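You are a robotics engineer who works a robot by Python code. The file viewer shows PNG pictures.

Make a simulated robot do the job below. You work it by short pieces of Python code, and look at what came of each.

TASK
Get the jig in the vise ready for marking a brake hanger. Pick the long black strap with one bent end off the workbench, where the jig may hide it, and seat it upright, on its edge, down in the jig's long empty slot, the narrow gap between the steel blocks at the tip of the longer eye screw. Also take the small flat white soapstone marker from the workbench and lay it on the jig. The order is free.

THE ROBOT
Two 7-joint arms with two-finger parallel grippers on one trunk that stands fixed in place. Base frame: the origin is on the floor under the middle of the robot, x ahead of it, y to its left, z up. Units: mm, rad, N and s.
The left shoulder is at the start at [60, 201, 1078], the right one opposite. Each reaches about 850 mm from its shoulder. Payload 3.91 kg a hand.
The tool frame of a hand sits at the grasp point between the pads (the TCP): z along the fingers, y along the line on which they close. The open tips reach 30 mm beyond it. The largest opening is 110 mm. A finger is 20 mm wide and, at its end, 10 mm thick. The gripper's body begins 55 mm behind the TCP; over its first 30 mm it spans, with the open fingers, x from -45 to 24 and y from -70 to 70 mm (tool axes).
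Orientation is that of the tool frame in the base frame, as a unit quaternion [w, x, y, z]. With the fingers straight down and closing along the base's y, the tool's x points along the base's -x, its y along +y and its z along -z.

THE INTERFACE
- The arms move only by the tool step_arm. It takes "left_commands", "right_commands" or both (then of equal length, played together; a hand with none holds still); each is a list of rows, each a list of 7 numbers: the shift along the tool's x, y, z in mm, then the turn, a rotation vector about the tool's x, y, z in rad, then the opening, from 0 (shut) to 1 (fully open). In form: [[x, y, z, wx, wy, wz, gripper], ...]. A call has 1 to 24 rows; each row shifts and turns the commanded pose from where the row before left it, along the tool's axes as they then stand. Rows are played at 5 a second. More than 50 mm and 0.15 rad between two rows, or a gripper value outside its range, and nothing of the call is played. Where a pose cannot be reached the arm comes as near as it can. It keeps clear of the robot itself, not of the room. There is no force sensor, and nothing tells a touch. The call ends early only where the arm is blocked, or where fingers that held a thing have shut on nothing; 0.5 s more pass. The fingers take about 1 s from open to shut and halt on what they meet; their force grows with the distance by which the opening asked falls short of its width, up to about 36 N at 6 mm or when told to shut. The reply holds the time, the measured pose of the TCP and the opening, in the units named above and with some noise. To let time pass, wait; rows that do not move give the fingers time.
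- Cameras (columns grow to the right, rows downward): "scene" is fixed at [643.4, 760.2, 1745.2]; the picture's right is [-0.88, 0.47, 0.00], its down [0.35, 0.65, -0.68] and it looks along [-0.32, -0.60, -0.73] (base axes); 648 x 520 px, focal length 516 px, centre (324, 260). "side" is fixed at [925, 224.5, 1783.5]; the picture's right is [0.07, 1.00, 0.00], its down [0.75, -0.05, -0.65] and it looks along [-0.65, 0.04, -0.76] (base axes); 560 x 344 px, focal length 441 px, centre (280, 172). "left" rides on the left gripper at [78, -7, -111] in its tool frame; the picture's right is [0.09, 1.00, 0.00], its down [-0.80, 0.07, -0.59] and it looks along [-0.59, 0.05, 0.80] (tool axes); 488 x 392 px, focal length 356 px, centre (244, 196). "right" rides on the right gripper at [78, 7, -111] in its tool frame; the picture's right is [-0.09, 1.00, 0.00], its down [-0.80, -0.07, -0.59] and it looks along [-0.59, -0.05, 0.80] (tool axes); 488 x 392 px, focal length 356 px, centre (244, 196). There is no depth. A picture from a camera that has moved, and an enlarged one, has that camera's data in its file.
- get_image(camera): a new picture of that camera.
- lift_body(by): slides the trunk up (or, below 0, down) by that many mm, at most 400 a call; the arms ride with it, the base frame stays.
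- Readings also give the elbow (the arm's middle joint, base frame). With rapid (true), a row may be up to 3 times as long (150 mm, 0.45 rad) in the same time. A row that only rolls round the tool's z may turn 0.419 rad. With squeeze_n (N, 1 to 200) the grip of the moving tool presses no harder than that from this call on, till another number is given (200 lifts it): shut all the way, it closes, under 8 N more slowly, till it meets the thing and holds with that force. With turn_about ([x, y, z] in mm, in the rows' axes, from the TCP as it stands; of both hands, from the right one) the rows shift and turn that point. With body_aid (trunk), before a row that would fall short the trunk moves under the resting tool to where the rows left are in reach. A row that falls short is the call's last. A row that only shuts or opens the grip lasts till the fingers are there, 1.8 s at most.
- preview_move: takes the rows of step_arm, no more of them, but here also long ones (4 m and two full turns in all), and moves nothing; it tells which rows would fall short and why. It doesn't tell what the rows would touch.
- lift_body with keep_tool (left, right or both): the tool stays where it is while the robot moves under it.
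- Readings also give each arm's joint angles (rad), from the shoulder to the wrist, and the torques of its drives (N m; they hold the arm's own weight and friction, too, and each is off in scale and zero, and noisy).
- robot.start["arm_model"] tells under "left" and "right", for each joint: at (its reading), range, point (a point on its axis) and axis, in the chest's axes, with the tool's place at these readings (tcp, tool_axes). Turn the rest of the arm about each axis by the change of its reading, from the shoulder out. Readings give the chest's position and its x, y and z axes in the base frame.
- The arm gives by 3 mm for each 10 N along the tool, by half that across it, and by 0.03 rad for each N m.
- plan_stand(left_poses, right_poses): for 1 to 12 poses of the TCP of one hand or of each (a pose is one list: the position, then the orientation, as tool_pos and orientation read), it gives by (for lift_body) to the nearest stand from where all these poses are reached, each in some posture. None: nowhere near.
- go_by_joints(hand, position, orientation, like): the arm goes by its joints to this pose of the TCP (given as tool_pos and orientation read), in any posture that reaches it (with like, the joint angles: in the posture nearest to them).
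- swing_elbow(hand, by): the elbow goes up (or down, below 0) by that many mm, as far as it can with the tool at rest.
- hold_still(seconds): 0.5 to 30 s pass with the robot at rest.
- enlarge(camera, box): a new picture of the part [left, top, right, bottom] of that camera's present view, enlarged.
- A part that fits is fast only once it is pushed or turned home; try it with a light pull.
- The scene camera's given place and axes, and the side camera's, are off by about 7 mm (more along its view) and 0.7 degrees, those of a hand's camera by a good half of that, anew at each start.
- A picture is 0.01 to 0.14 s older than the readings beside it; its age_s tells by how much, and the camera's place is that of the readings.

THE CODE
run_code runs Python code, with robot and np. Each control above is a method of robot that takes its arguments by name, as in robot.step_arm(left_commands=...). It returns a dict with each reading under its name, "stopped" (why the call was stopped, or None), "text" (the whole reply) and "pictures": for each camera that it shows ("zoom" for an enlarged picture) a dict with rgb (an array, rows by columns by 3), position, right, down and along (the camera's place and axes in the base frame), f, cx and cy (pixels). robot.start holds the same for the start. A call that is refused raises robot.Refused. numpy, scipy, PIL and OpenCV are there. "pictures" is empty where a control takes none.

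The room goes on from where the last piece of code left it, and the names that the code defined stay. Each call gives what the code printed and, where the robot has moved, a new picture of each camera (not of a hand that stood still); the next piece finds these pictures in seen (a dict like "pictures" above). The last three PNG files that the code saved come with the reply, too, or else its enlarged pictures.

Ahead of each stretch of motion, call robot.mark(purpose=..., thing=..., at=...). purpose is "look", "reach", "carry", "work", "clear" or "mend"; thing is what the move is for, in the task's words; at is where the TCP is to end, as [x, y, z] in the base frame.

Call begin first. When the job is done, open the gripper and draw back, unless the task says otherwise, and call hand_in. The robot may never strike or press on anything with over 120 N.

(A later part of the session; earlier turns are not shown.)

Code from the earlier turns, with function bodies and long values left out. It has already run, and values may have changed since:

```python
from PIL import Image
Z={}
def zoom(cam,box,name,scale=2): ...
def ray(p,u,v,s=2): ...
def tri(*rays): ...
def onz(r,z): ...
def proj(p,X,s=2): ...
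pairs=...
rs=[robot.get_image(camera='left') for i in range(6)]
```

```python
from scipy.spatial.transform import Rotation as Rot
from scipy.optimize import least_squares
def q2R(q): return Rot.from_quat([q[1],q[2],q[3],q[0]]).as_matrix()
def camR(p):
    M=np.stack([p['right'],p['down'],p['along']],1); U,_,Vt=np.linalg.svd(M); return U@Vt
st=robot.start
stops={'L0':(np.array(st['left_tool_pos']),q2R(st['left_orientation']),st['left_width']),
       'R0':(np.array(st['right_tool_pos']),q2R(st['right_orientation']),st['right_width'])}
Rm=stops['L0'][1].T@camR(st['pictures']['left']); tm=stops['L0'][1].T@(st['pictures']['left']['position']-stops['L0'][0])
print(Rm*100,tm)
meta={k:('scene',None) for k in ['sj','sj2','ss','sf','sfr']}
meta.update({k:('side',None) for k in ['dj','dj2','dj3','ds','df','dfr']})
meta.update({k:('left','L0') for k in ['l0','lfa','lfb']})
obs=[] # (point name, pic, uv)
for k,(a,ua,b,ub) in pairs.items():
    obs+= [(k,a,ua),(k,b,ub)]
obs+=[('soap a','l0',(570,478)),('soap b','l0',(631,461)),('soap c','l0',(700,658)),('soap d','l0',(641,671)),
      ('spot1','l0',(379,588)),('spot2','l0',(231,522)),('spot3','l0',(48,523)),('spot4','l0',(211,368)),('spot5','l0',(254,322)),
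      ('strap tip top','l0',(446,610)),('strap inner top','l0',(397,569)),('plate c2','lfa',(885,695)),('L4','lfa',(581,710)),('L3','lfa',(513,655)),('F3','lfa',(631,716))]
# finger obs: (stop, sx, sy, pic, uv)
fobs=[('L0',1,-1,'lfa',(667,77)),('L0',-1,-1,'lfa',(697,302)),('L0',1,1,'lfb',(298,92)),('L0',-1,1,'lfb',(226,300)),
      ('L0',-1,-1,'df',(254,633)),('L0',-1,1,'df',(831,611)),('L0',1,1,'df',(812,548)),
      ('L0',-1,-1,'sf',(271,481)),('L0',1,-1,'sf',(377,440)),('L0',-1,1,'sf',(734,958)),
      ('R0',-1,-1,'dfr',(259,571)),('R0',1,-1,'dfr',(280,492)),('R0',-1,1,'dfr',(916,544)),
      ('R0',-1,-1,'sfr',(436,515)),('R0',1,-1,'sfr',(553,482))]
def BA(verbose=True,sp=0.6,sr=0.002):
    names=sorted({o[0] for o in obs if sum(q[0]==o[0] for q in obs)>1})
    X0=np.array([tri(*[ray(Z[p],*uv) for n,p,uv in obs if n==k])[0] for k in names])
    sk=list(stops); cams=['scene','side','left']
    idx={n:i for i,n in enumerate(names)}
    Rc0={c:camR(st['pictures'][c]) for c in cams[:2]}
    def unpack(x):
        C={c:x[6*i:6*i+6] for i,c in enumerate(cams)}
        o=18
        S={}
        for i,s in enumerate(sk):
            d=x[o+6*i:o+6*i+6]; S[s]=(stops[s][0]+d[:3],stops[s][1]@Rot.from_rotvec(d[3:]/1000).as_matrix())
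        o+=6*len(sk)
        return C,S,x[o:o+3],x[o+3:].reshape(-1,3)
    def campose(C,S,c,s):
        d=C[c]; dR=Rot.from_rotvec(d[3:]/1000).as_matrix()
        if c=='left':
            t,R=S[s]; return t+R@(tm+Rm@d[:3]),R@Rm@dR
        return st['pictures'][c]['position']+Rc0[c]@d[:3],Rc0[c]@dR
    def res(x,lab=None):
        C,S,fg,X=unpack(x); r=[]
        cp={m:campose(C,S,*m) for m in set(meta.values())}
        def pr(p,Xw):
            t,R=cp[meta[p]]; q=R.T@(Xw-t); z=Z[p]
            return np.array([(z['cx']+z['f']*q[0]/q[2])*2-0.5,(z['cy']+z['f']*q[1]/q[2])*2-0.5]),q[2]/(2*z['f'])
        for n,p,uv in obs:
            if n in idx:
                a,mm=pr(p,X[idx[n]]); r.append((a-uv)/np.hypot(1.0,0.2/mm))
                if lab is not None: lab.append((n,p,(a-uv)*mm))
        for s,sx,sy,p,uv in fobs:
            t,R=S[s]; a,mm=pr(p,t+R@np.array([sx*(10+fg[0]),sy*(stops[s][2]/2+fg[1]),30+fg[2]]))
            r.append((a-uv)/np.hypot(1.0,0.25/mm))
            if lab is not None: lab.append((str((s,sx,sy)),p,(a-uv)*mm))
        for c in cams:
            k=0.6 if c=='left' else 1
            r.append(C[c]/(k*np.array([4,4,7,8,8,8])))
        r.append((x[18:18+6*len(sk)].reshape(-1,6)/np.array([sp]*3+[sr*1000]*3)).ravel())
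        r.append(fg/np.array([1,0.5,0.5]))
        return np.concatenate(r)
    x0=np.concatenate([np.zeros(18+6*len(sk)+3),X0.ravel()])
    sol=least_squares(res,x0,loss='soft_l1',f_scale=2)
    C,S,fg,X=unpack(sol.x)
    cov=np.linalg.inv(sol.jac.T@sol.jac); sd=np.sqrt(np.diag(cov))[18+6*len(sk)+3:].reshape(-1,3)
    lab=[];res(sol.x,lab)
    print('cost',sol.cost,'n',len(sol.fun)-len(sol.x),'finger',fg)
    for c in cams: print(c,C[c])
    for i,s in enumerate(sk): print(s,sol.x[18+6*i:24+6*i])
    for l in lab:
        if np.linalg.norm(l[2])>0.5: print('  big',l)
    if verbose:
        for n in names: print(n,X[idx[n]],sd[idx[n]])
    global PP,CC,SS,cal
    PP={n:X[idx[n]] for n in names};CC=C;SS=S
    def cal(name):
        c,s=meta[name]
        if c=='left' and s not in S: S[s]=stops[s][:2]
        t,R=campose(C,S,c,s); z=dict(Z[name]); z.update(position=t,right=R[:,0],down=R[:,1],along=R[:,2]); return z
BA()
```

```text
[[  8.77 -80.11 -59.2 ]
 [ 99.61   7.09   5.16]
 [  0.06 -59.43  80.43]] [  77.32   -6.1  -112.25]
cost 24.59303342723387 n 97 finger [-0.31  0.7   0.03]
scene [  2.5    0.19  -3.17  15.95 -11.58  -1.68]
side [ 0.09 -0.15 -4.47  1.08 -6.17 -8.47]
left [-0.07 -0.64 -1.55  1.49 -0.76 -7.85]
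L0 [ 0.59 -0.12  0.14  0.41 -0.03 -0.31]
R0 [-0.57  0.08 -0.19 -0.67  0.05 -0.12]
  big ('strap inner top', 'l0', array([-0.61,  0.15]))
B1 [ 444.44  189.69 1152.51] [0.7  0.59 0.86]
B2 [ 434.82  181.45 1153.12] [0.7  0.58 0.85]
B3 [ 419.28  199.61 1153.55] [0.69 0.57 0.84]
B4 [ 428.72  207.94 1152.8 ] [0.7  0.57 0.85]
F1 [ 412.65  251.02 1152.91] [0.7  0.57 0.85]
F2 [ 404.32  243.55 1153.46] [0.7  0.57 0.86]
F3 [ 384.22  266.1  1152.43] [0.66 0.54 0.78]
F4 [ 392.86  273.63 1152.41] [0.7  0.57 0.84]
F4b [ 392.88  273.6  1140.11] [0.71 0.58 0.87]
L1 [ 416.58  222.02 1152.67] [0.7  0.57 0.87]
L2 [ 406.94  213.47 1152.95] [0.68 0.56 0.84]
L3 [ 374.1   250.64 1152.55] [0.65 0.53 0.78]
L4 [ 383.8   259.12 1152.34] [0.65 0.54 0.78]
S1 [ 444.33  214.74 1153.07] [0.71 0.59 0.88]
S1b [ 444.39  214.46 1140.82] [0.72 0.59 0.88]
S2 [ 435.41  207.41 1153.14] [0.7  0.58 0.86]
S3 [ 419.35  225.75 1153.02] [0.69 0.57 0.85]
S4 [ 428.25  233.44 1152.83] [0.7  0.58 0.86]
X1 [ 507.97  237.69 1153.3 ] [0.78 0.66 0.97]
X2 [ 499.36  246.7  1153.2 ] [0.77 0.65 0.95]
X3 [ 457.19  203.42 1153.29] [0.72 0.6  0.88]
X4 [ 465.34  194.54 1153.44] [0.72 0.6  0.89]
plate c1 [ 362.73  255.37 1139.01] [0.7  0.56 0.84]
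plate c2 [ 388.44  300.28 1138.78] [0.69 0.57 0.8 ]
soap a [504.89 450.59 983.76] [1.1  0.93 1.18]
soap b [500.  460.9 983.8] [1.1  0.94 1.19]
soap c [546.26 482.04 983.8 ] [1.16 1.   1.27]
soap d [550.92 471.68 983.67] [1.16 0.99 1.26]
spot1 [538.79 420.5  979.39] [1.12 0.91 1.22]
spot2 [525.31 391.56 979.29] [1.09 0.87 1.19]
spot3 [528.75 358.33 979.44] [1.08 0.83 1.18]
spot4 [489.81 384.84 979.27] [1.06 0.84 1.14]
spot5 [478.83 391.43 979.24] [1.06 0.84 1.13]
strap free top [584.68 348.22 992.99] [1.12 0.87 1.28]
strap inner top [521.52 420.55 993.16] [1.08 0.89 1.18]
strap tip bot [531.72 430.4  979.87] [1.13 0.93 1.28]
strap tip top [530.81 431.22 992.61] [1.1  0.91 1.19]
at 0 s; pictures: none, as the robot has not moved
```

```python
import cv2
def jigframe():
    global U,N,O
    a=np.array([PP[k][:2] for k in ['B1','B4','L1','L4']]); b=np.array([PP[k][:2] for k in ['S2','S3','F2','F3']])
    M=np.vstack([a-a.mean(0),b-b.mean(0)]); u=np.linalg.svd(M)[2][0]; u*=np.sign(u[1])
    U=np.array([u[0],u[1],0]); N=np.array([u[1],-u[0],0])
    n0=((a@N[:2]).mean()+(b@N[:2]).mean())/2; u0=(PP['F3']@U+PP['F4']@U)/2
    O=U*u0+N*n0
    print('slot dir',np.degrees(np.arctan2(U[1],U[0])),'width',(b@N[:2]).mean()-(a@N[:2]).mean(),'O',O)
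def J(X): return np.array([(X-O)@U,(X-O)@N,X[2]])
def W(u,n,z): return O+U*u+N*n+np.array([0,0,z])
jigframe()
for k in PP: print(k,J(PP[k]))
def ortho(p,z,u0,u1,n0,n1,s=5,grid=10):
    uu,nn=np.meshgrid(np.arange(u0,u1,1/s),np.arange(n0,n1,1/s))
    X=O+uu[...,None]*U+nn[...,None]*N+np.array([0,0,z])
    d=X-p['position']; zz=d@p['along']
    mx=p['cx']+p['f']*(d@p['right'])/zz-0.5; my=p['cy']+p['f']*(d@p['down'])/zz-0.5
    im=cv2.remap(p['rgb'],mx.astype(np.float32),my.astype(np.float32),cv2.INTER_CUBIC)
    im=((im/255.)**0.6*255).astype(np.uint8)
    if grid:
        for u in range(int(np.ceil(u0/grid))*grid,int(u1),grid):
            for n in range(int(np.ceil(n0/grid))*grid,int(n1),grid):
                cv2.circle(im,(int((u-u0)*s),int((n-n0)*s)),1,(255,255,0),-1)
            if u%(2*grid)==0: cv2.putText(im,str(u),(int((u-u0)*s)-10,12),0,0.4,(255,80,80),1)
        for n in range(int(np.ceil(n0/grid))*grid,int(n1),grid):
            cv2.putText(im,str(n),(0,int((n-n0)*s)+4),0,0.4,(255,80,80),1)
    return im
Image.fromarray(ortho(cal('dj'),1140,-200,40,-40,180,4)).save('o1.png')
print('eye',J(tri(ray(cal('dj'),922,476),ray(cal('sj'),238*2,500*2))[0]))
for uv in [(922,476),(962,470),(950,440),(950,510),(925,524)]: print(J(onz(ray(cal('dj'),*uv),1147)))
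t,R=SS['L0']
for a,b in [((563,177),(335,25)),((706,165),(484,153)),((712,340),(445,360)),((908,283),(770,520)),((920,178),(793,407)),((925,55),(835,215)),((562,61),(637,44)),((746,43),(897,28))]:
    x,e=tri(ray(cal('df'),*a),ray(cal('sf'),*b)); print(R.T@(x-t),e)
```

```text
slot dir 131.10087642996564 width 4.8264088281836734 O [382.45 264.55   0.  ]
B1 [ -97.17   -2.5  1152.51]
B2 [ -97.05  -15.16 1153.12]
B3 [ -73.15  -14.94 1153.55]
B4 [ -73.08   -2.35 1152.8 ]
F1 [ -30.05   13.86 1152.91]
F2 [ -30.2     2.67 1153.46]
F3 [   0.      2.35 1152.43]
F4 [  -0.     13.81 1152.41]
F4b [  -0.04   13.81 1140.11]
L1 [ -54.49   -2.24 1152.67]
L2 [ -54.59  -15.13 1152.95]
L3 [  -4.99  -15.44 1152.55]
L4 [  -4.98   -2.56 1152.34]
S1 [ -78.21   13.88 1153.07]
S1b [ -78.47   13.74 1140.82]
S2 [ -77.88    2.34 1153.14]
S3 [ -53.5     2.3  1153.02]
S4 [ -53.56   14.06 1152.83]
X1 [-102.76   76.93 1153.3 ]
X2 [ -90.3    76.36 1153.2 ]
X3 [ -95.2    16.13 1153.29]
X4 [-107.25   16.43 1153.44]
plate c1 [   6.05  -20.9  1139.01]
plate c2 [  22.98   28.   1138.78]
soap a [ 59.7  214.56 983.76]
soap b [ 70.68 217.66 983.8 ]
soap c [ 56.2  266.41 983.8 ]
soap d [ 45.34 263.11 983.67]
spot1 [ 14.74 220.33 979.39]
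spot2 [  1.79 191.15 979.29]
spot3 [-25.51 171.89 979.44]
spot4 [ 20.06 159.97 979.27]
spot5 [ 32.25 156.03 979.24]
strap free top [-69.9  207.39 992.99]
strap inner top [ 26.13 207.35 993.16]
strap tip bot [ 26.85 221.51 979.87]
strap tip top [ 28.06 221.36 992.61]
eye [ -56.97  174.71 1147.44]
[ -56.35  173.67 1147.  ]
[ -45.69  181.07 1147.  ]
[ -40.01  171.25 1147.  ]
[ -59.32  187.78 1147.  ]
[ -68.62  185.57 1147.  ]
[-46.21 -13.39 -94.77] [0.023706412414607872, 0.023706412414521295]
[-40.77  12.1  -91.29] [1.049677358872986, 1.0496773588732329]
[-44.91  15.8  -60.65] [0.4467950081580232, 0.4467950081581156]
[-22.97  54.97 -55.19] [0.3907945886327028, 0.3907945886324734]
[-22.76  54.41 -74.95] [1.103039454842091, 1.1030394548420848]
[-20.81  51.3  -99.83] [0.4725872604314632, 0.47258726043129895]
[ -1.64  -5.52 -84.54] [2.982494902971151, 2.982494902971318]
[  7.78  25.17 -92.44] [6.991868271417897, 6.991868271418009]
at 0 s; pictures: o1.png
```

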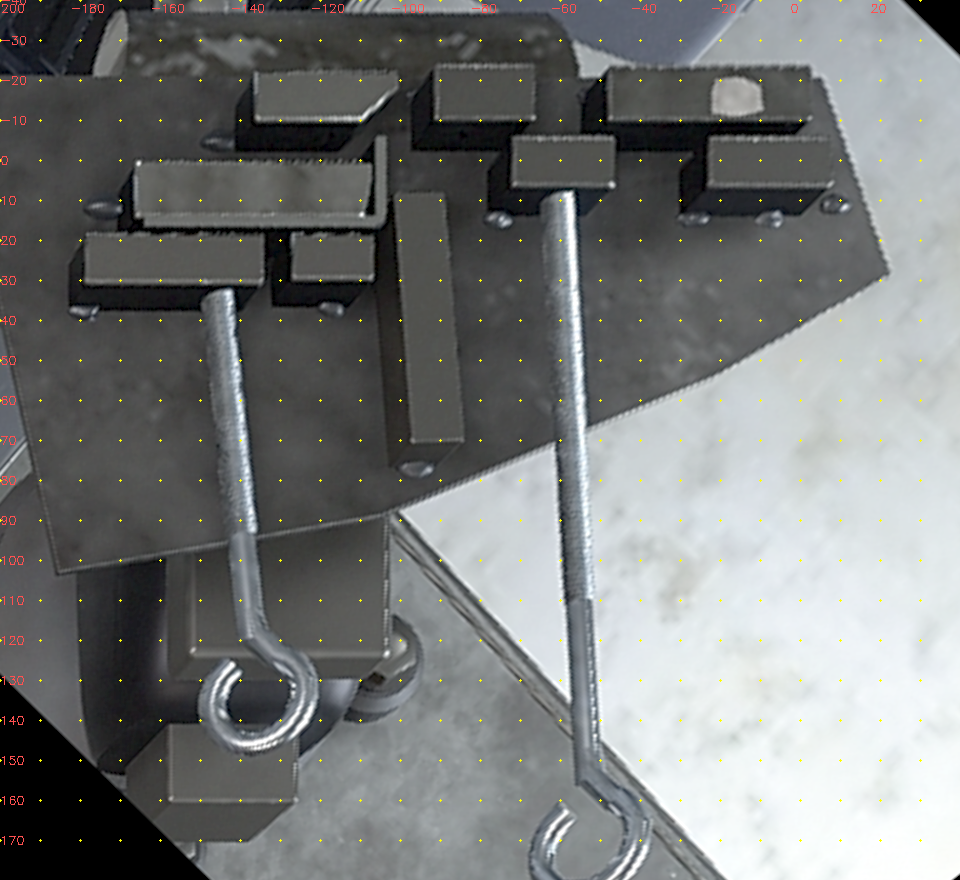

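```python
zoom('scene',[385,35,560,215],'sw'); meta['sw']=('scene',None)
zoom('scene',[195,285,303,372],'se'); meta['se']=('scene',None)
zoom('side',[270,222,363,279],'de'); meta['de']=('side',None)
def overlay(name,polys,out=None,p=None):
    p=p or cal(name); im=np.array(Image.open(name+'.png').convert('RGB'))
    for pl in polys:
        pts=np.array([proj(p,X) for X in pl])
        cv2.polylines(im,[np.round(pts*16).astype(np.int32)],False,(255,40,40),1,cv2.LINE_AA,4)
    Image.fromarray(im).save(out or name+'.png')
th=np.linspace(0,2*np.pi,50)
t,R=SS['L0']
overlay('sw',[[t+R@np.array([35*np.cos(a),35*np.sin(a),-h]) for a in th] for h in (110,130,150)])
```

```text
sw (520, 648, 3) 1489.5 -105.0 650.0
se (520, 648, 3) 3081.8 772.3 -149.4
de (344, 560, 3) 2654.5 60.2 -300.7
at 0 s; pictures: se.png, de.png, sw.png
```

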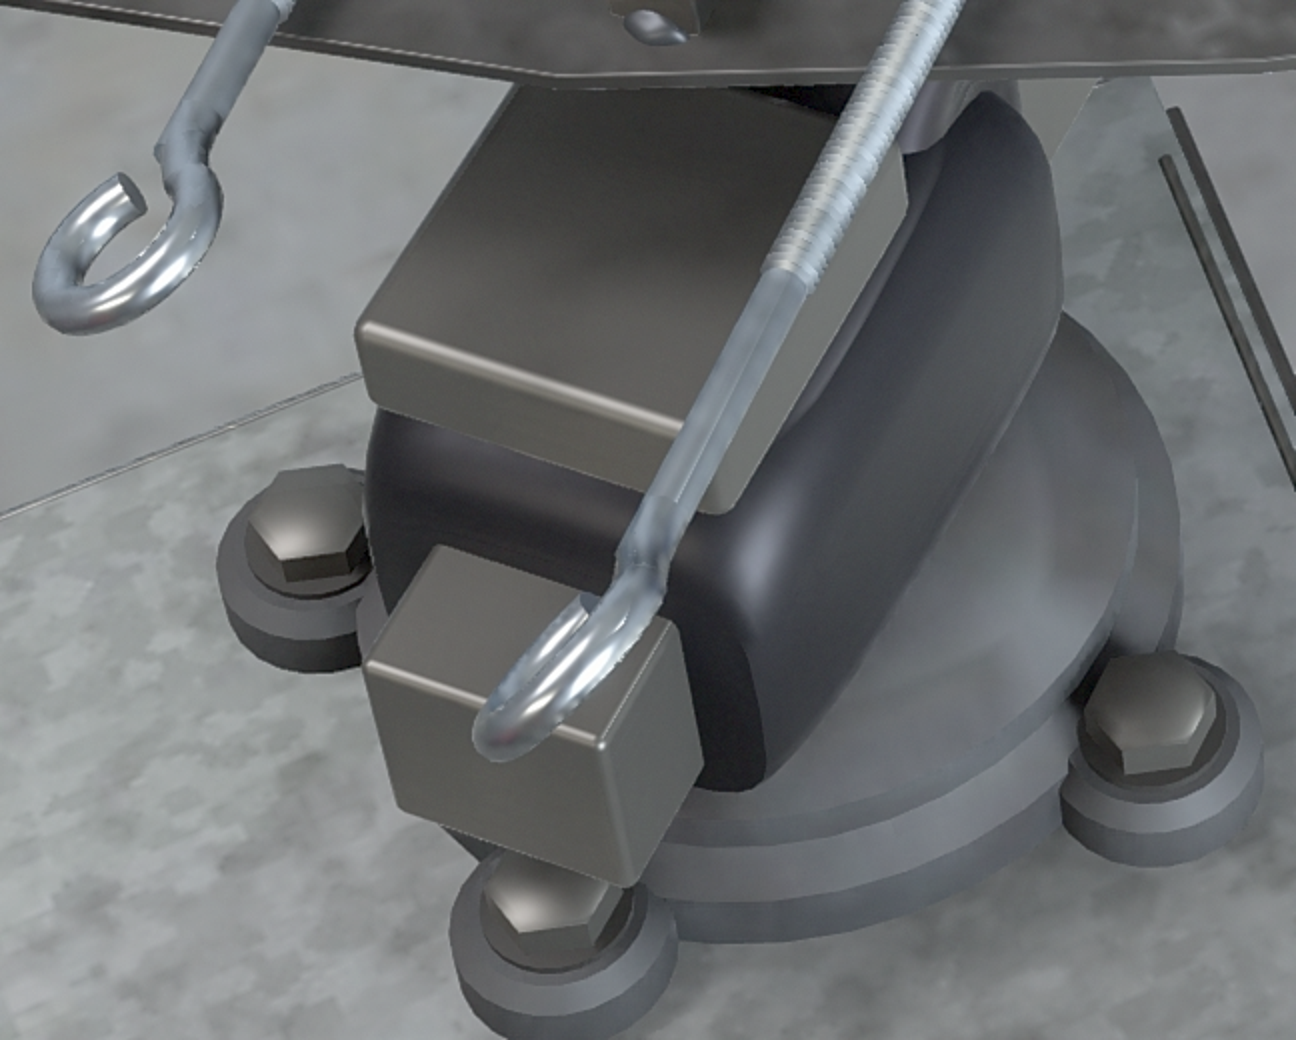

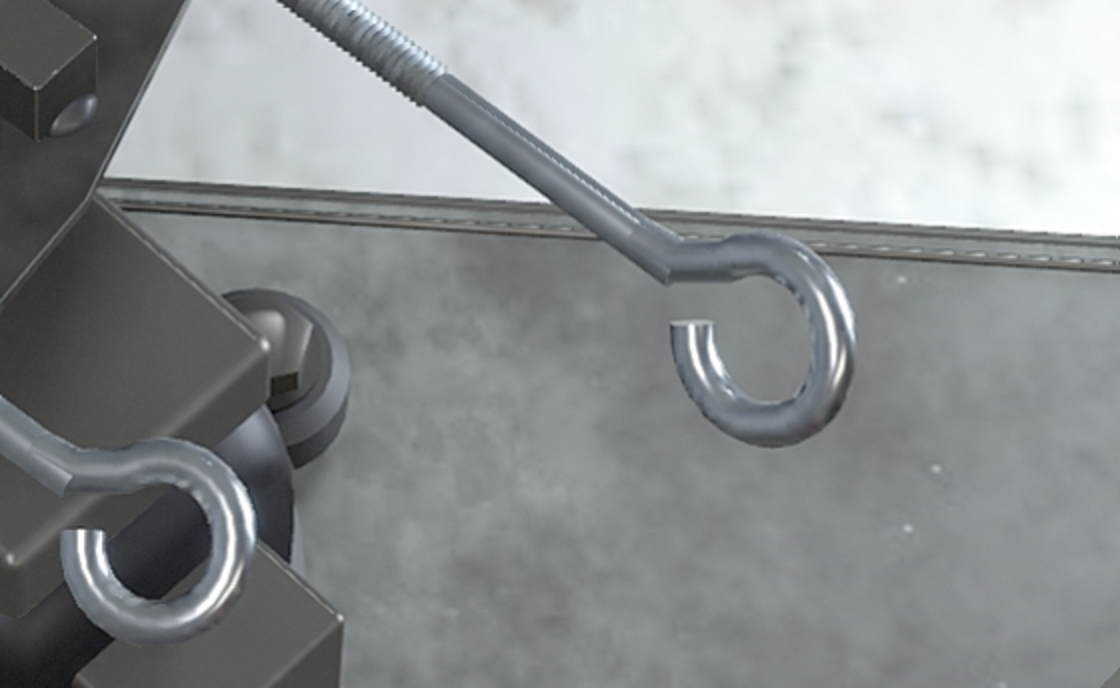

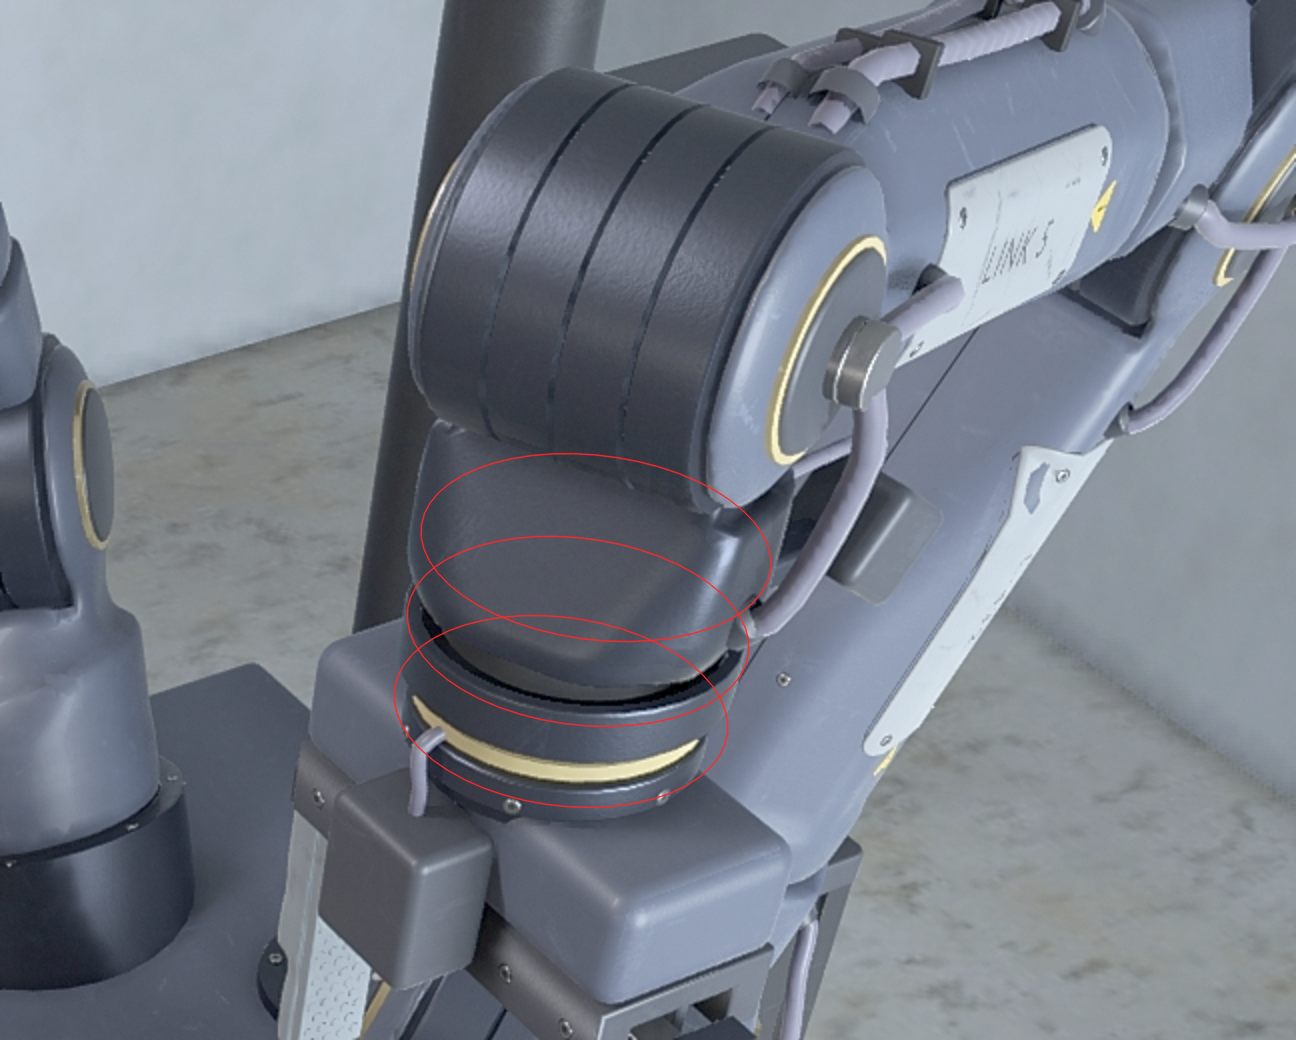

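```python
def Rdown(deg):
    a=np.radians(deg); x=np.array([np.cos(a),np.sin(a),0]); z=np.array([0,0,-1.]); return np.stack([x,np.cross(z,x),z],1)
cmd={'t':SS['L0'][0].copy(),'R':Rdown(180),'g':1.0}
def bez(ctrl,s):
    c=[np.array(p,float) for p in ctrl]
    while len(c)>1: c=[a*(1-s)+b*s for a,b in zip(c,c[1:])]
    return c[0]
def plan(t1,R1=None,g=None,via=(),n=None,step=35,rspan=(0,1),gspan=(0,1),start=None):
    c=start or cmd
    t0,R0,g0=c['t'],c['R'],c['g']; R1=R0 if R1 is None else R1; g=g0 if g is None else g
    ctrl=[t0,*via,t1]; ss=np.linspace(0,1,400); pts=np.array([bez(ctrl,s) for s in ss])
    L=np.r_[0,np.cumsum(np.linalg.norm(np.diff(pts,axis=0),axis=1))]+ss*1e-9
    rv=Rot.from_matrix(R0.T@R1).as_rotvec()
    n=n or int(max(2,np.ceil(1.5*L[-1]/step),np.ceil(1.5*np.linalg.norm(rv)/0.13/(rspan[1]-rspan[0]))))
    out=[]
    for i in range(1,n+1):
        a=i/n; e=a*a*(3-2*a)
        t=bez(ctrl,np.interp(e*L[-1],L,ss))
        er=np.clip((e-rspan[0])/(rspan[1]-rspan[0]),0,1); eg=np.clip((a-gspan[0])/(gspan[1]-gspan[0]),0,1)
        out.append({'t':t,'R':R0@Rot.from_rotvec(rv*er).as_matrix(),'g':float(g0+(g-g0)*eg)})
    return out
def rows(path):
    c=cmd;o=[]
    for p in path:
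        o.append([*map(float,c['R'].T@(p['t']-c['t'])),*map(float,Rot.from_matrix(c['R'].T@p['R']).as_rotvec()),p['g']]);c=p
    return o
log=[]
def report(r):
    global last
    last=r; t=np.array(r['left_tool_pos']);R=q2R(r['left_orientation'])
    print('stopped',r['stopped'],'t',r['time'],'pos',t,'err',t-cmd['t'],'rot err mrad',Rot.from_matrix(cmd['R'].T@R).as_rotvec()*1000,'w',r['left_width'])
    print('  elbow',r['left_elbow'],'chest',r['chest position'],'q',r['left_joint angles'],'tau',r['left_joint torques'])
    log.append((dict(cmd),r))
def play(path,**kw):
    r=robot.step_arm(left_commands=rows(path),**kw); cmd.update(path[-1]); report(r); return r
sc=np.mean([PP['soap '+k] for k in 'abcd'],0); d=PP['soap a']+PP['soap b']-PP['soap c']-PP['soap d']
syaw=np.degrees(np.arctan2(d[1],d[0]))%360; print(sc,syaw)
tgt=np.array([sc[0],sc[1],1050.])
path=plan(tgt,Rdown(syaw),27/110,via=[[sc[0]-20,sc[1],1230]],step=45,rspan=(0,0.85),gspan=(0.1,0.8))
pv=robot.preview_move(left_commands=rows(path)); print(len(path),pv['text'])
```

```text
[525.52 466.3  983.76] 204.5879650589386
14 every row is in reach
at 0 s; pictures: scene, side
```

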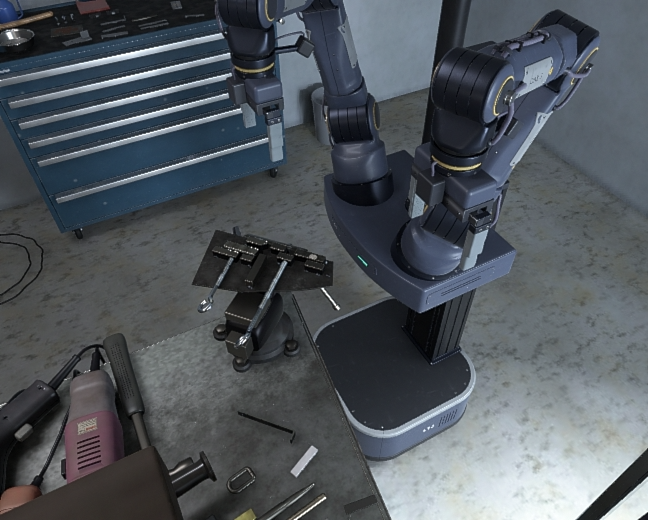

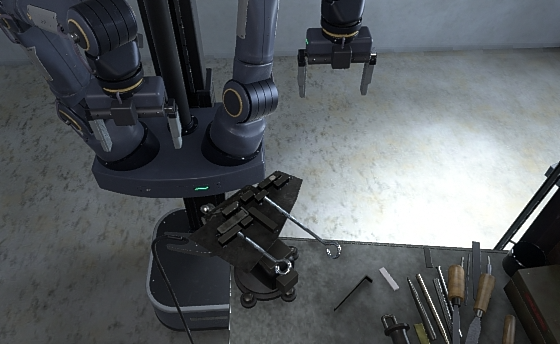

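```python
robot.mark(purpose='reach',thing='soapstone marker',at=[float(sc[0]),float(sc[1]),1010.0])
r=play(path)
```

```text
stopped None t 3.5 pos [ 526.   468.3 1051.9] err [0.48 2.   1.9 ] rot err mrad [ 0.85 -3.91  3.74] w 25.8
  elbow [221.7, 397.3, 1297.7] chest [2.3, 2.2, 1077.9] q [0.592, 0.616, 0.393, 1.044, -0.564, 1.433, 0.202] tau [-4.65, -16.57, 3.01, -4.51, 0.03, 0.02, 0.02]
at 4 s; pictures: scene, left, side
```

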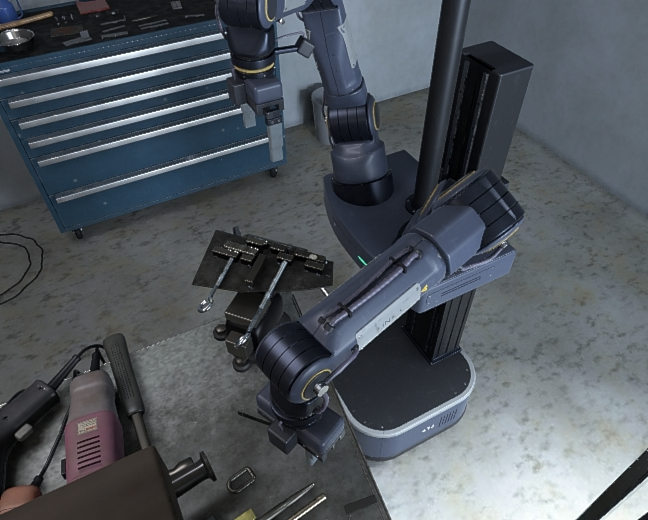

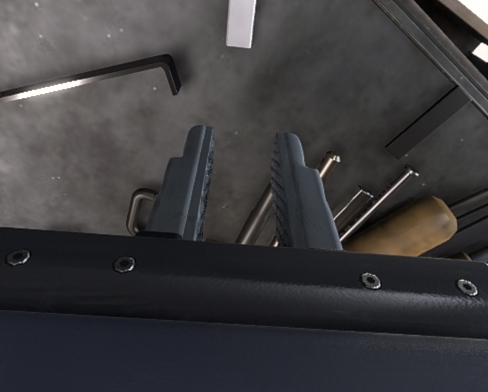

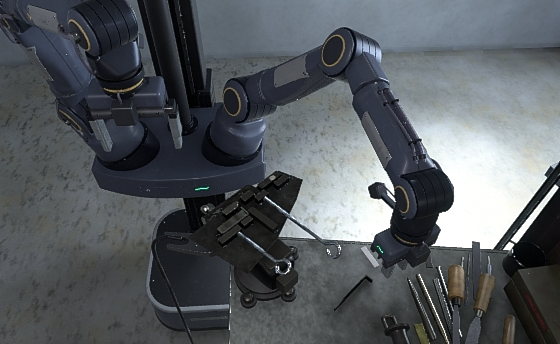

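```python
print(r['text']); print(r['pictures'].keys())
p=seen['left']; t=np.array(r['left_tool_pos']);R=q2R(r['left_orientation'])
print(p['position'], R.T@(p['position']-t), Rot.from_matrix(Rm.T@R.T@camR(p)).as_rotvec()*1000)
def newstop(name):
    stops[name]=(np.array(last['left_tool_pos']),q2R(last['left_orientation']),last['left_width'])
def shot(cam,box,name,stop=None):
    p=zoom(cam,box,name); meta[name]=(cam,stop if cam=='left' else None); return p
newstop('L1')
shot('left',[120,0,320,160],'l1a','L1'); shot('left',[0,0,200,160],'l1b','L1'); shot('side',[345,225,438,282],'d1')
for nm in ['l1a','l1b']:
    print(nm,Z[nm]['position'],{k:proj(cal(nm),PP[k]).round() .tolist() for k in PP if k[0]=='s'})
```

```text
time: 3.5
left_tool_pos: [526.0, 468.3, 1051.9]
left_orientation: [0.002, -0.211, 0.977, 0.0]
left_width: 25.8
left_joint angles: [0.592, 0.616, 0.393, 1.044, -0.564, 1.433, 0.202]
left_joint torques: [-4.65, -16.57, 3.01, -4.51, 0.03, 0.02, 0.02]
left_elbow: [221.7, 397.3, 1297.7]
right_tool_pos: [377.2, 19.5, 1266.4]
right_orientation: [-0.001, 0.0, 1.0, -0.001]
right_width: 110.0
right_joint angles: [-0.862, 0.468, -0.059, 1.129, -0.218, 1.798, 0.784]
right_joint torques: [-3.43, -13.5, 1.34, -4.69, 0.03, -0.04, -0.06]
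right_elbow: [159.5, -198.5, 1402.1]
left joints allow a turn about the tool's z of: [3.316, -2.967]
trunk travel left (down, up): [-522.0, 68.0]
chest position: [2.3, 2.2, 1077.9]
chest axes: [[1.0, 0.0, -0.0018], [0.0, 1.0, -0.0012], [0.0018, 0.0012, 1.0]]
dict_keys([])
[ 457.9  430.4 1162.3] [  77.24   -6.51 -110.7 ] [ 2.92  0.05 -3.46]
l1a (392, 488, 3) 869.9 302.6 478.2
l1b (392, 488, 3) 869.9 595.4 478.2
d1 (344, 560, 3) 2654.5 -391.4 -318.8
l1a [ 457.9  430.4 1162.3] {'soap a': [557.0, 306.0], 'soap b': [669.0, 316.0], 'soap c': [621.0, 750.0], 'soap d': [526.0, 741.0], 'spot1': [165.0, 431.0], 'spot2': [-59.0, 173.0], 'spot3': [-412.0, 21.0], 'spot4': [-14.0, -242.0], 'spot5': [101.0, -331.0], 'strap free top': [-679.0, 513.0], 'strap inner top': [200.0, 330.0], 'strap tip bot': [274.0, 421.0], 'strap tip top': [265.0, 461.0]}
l1b [ 457.9  430.4 1162.3] {'soap a': [1142.0, 306.0], 'soap b': [1254.0, 316.0], 'soap c': [1206.0, 750.0], 'soap d': [1111.0, 741.0], 'spot1': [750.0, 431.0], 'spot2': [527.0, 173.0], 'spot3': [173.0, 21.0], 'spot4': [572.0, -242.0], 'spot5': [686.0, -331.0], 'strap free top': [-93.0, 513.0], 'strap inner top': [786.0, 330.0], 'strap tip bot': [860.0, 421.0], 'strap tip top': [851.0, 461.0]}
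at 4 s; pictures: l1a.png, l1b.png, d1.png
```

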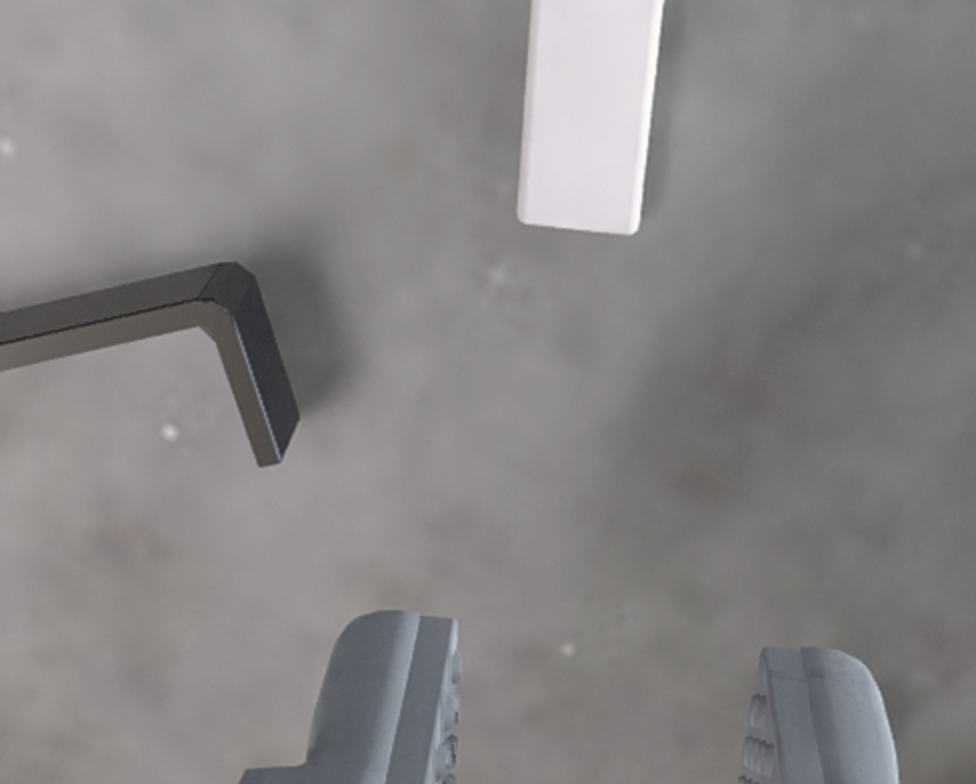

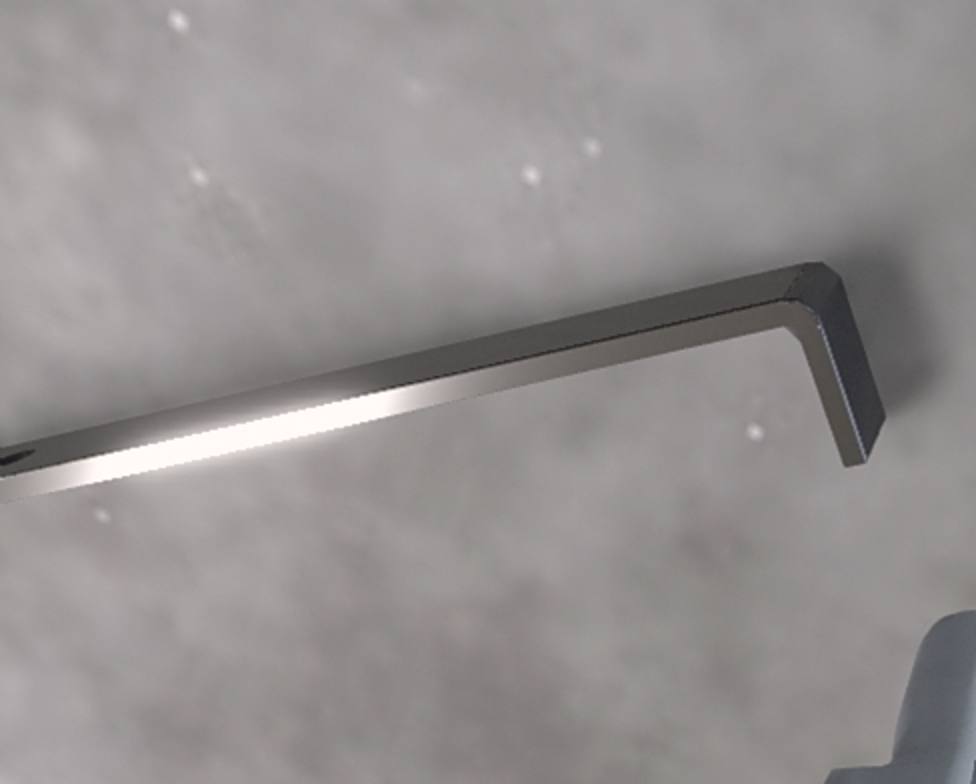

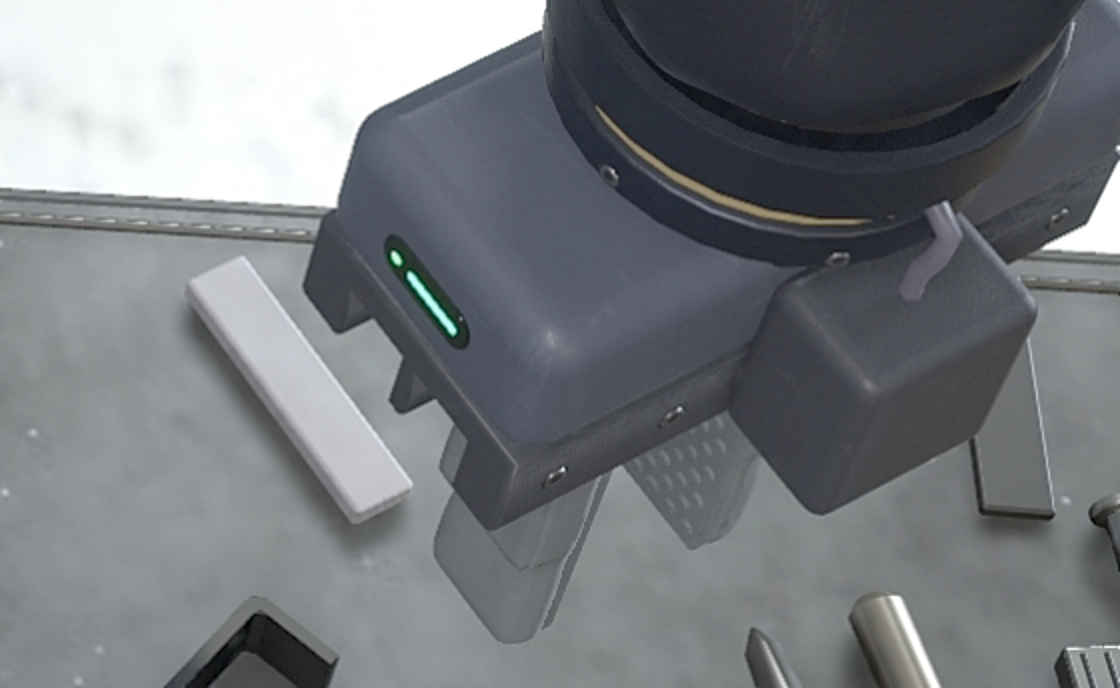

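```python
obs+=[('spot1','l1b',(754,432)),('spot2','l1b',(531,175)),('spot3','l1b',(178,21)),('strap tip top','l1b',(855,464)),('strap inner top','l1b',(792,333)),
      ('spot6','l1b',(592,147)),('spot6','ss',(792,316)),('spot6','ds',(400,229)),('spot6','l0',(257,501)),
      ('spot7','l1b',(198,176)),('spot7','ss',(539,184)),('spot7','ds',(221,363)),('spot7','l0',(68,578)),
      ('spot8','l1b',(102,516)),('spot8','ss',(241,308)),('spot8','ds',(247,610)),
      ('soap2 c','l1a',(637,234)),('soap2 c','d1',(412,487)),('soap2 d','l1a',(520,222)),('soap2 d','d1',(357,517))]
fobs+=[('L1',1,-1,'l1a',(457,619)),('L1',1,1,'l1a',(762,647)),('L1',-1,1,'d1',(692,549))]
BA()
s2=[onz(ray(cal('d1'),*uv),PP['soap2 c'][2]) for uv in [(188,283),(243,256),(412,487),(357,517)]]
print(np.array(s2))
shot('scene',[270,380,378,467],'s1')
```

```text
cost 27.597598710277058 n 128 finger [-0.29  0.78  0.03]
scene [  2.41  -0.02  -3.94  15.62 -11.36  -1.74]
side [-0.55  0.02 -5.07  1.34 -5.23 -8.66]
left [-0.07 -0.71 -1.71  1.18 -0.55 -8.55]
L0 [ 0.46  0.06  0.28  0.08 -0.02  0.14]
R0 [-0.6   0.04 -0.18 -0.76  0.05 -0.05]
L1 [ 0.12 -0.13 -0.14  0.18 -0.09 -1.41]
  big ('strap inner top', 'l0', array([-0.57,  0.17]))
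B1 [ 444.46  189.75 1152.52] [0.5  0.48 0.76]
B2 [ 434.84  181.52 1153.13] [0.51 0.48 0.76]
B3 [ 419.28  199.69 1153.57] [0.5  0.47 0.75]
B4 [ 428.73  208.02 1152.82] [0.5  0.47 0.75]
F1 [ 412.66  251.14 1152.95] [0.49 0.45 0.75]
F2 [ 404.31  243.67 1153.5 ] [0.5  0.45 0.77]
F3 [ 384.21  266.25 1152.5 ] [0.45 0.41 0.68]
F4 [ 392.85  273.77 1152.46] [0.5  0.44 0.75]
F4b [ 392.87  273.75 1140.16] [0.5  0.44 0.77]
L1 [ 416.59  222.12 1152.7 ] [0.51 0.47 0.78]
L2 [ 406.94  213.57 1152.98] [0.5  0.46 0.75]
L3 [ 374.08  250.78 1152.62] [0.46 0.42 0.69]
L4 [ 383.79  259.27 1152.41] [0.45 0.41 0.68]
S1 [ 444.35  214.82 1153.09] [0.5  0.47 0.77]
S1b [ 444.42  214.55 1140.83] [0.5  0.47 0.76]
S2 [ 435.42  207.48 1153.15] [0.5  0.47 0.75]
S3 [ 419.36  225.85 1153.04] [0.5  0.46 0.75]
S4 [ 428.26  233.53 1152.86] [0.5  0.46 0.75]
X1 [ 508.04  237.76 1153.3 ] [0.51 0.5  0.8 ]
X2 [ 499.42  246.78 1153.21] [0.5  0.49 0.78]
X3 [ 457.22  203.49 1153.3 ] [0.5  0.48 0.76]
X4 [ 465.37  194.59 1153.44] [0.5  0.49 0.76]
plate c1 [ 362.71  255.53 1139.07] [0.51 0.44 0.76]
plate c2 [ 388.44  300.46 1138.85] [0.45 0.41 0.69]
soap a [504.98 450.95 983.77] [0.57 0.53 0.81]
soap b [500.09 461.27 983.82] [0.58 0.54 0.81]
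soap c [546.39 482.42 983.82] [0.6  0.57 0.84]
soap d [551.05 472.05 983.7 ] [0.6  0.56 0.84]
soap2 c [495.   453.78 983.07] [0.57 0.55 0.92]
soap2 d [499.9  443.29 982.75] [0.57 0.53 0.9 ]
spot1 [538.9  420.8  979.39] [0.58 0.52 0.8 ]
spot2 [525.43 391.86 979.32] [0.56 0.5  0.8 ]
spot3 [528.84 358.58 979.44] [0.56 0.5  0.79]
spot4 [489.89 385.15 979.28] [0.56 0.5  0.79]
spot5 [478.9  391.75 979.25] [0.56 0.5  0.79]
spot6 [519.96 396.23 979.22] [0.56 0.5  0.8 ]
spot7 [542.17 362.98 979.41] [0.57 0.51 0.8 ]
spot8 [584.35 360.94 979.73] [0.6  0.53 0.83]
strap free top [584.82 348.46 992.95] [0.6  0.54 0.9 ]
strap inner top [521.64 420.94 993.2 ] [0.55 0.51 0.79]
strap tip bot [531.84 430.74 979.88] [0.6  0.55 0.91]
strap tip top [530.94 431.55 992.63] [0.56 0.52 0.79]
[[453.34 422.71 983.07]
 [448.5  433.3  983.07]
 [494.98 453.53 983.07]
 [500.05 443.09 983.07]]
s1 (520, 648, 3) 3081.8 324.0 -717.2
at 4 s; pictures: s1.png
```

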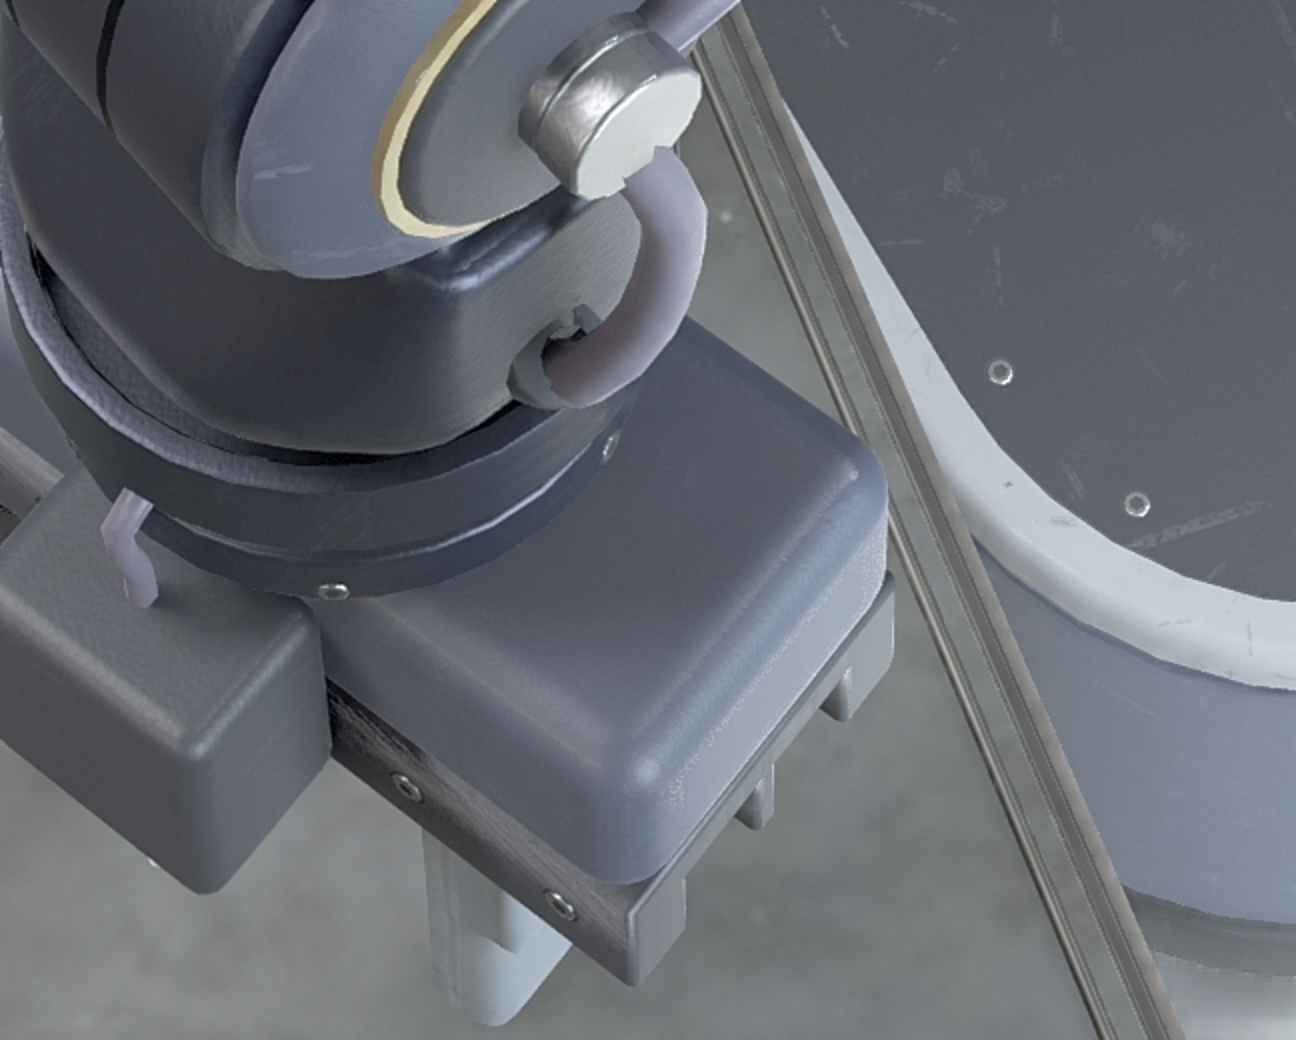

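```python
p=robot.get_image(camera='right')['pictures']['right']
print(p['position'],p['along']*1000,p['right']*1000)
p0=st['pictures']['right'];print(p0['position'],p0['along']*1000,p0['right']*1000)
am=st['arm_model']['left']
def FK(q):
    T=np.eye(4)
    for qi,a,pt,ax in zip(q,am['at'],am['point'],am['axis']):
        ax=np.array(ax)/np.linalg.norm(ax);Rr=Rot.from_rotvec(ax*(qi-a)).as_matrix();M=np.eye(4);M[:3,:3]=Rr;M[:3,3]=pt-Rr@np.array(pt);T=T@M
    return T[:3,:3]@am['tcp']+T[:3,3]
print(FK(st['left_joint angles']),FK(last['left_joint angles']))
```

```text
[ 300.2   26.2 1377.4] [ 589.5  -53.4 -806.1] [ 88.3 996.1  -1.3]
[ 299.    26.3 1377. ] [ 592.7  -51.6 -803.7] [ 87.3 996.2   0.5]
[248.92 366.41 189.27] [523.44 465.67 -23.98]
at 4 s; pictures: none, as the robot has not moved
```

```python
cmd['t']=np.array([526.4,468.2,1051.7])
sc=np.mean(s2,0); d=s2[0]+s2[1]-s2[2]-s2[3]; syaw=np.degrees(np.arctan2(d[1],d[0]))%360; print(sc,syaw)
tgt=np.array([sc[0]+0.2,sc[1],1010.5])
robot.mark(purpose='reach',thing='soapstone marker',at=tgt.tolist())
r=play(plan(tgt,Rdown(syaw),via=[[sc[0],sc[1],1048]],n=8))
newstop('L2')
shot('left',[145,20,345,180],'l2a','L2'); shot('left',[20,100,260,260],'l2b','L2'); shot('side',[335,215,428,272],'d2')
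print(Z['l2a']['position'])
```

```text
[474.22 438.16 983.07] 203.5424104345295
stopped None t 5.5 pos [ 473.3  437.1 1009.4] err [-1.12 -1.06 -1.1 ] rot err mrad [ 0.41 -1.96  3.94] w 26.2
  elbow [184.0, 396.2, 1325.3] chest [2.0, 2.1, 1078.0] q [0.658, 0.476, 0.38, 1.422, -0.541, 1.201, 0.264] tau [-4.31, -12.55, 2.42, -3.8, 0.2, 0.01, 0.08]
l2a (392, 488, 3) 869.9 241.6 430.2
l2b (392, 488, 3) 724.9 455.5 228.5
d2 (344, 560, 3) 2654.5 -331.2 -258.5
[ 404.   400.5 1121.6]
at 5 s; pictures: scene, left, side, l2a.png, l2b.png, d2.png
```

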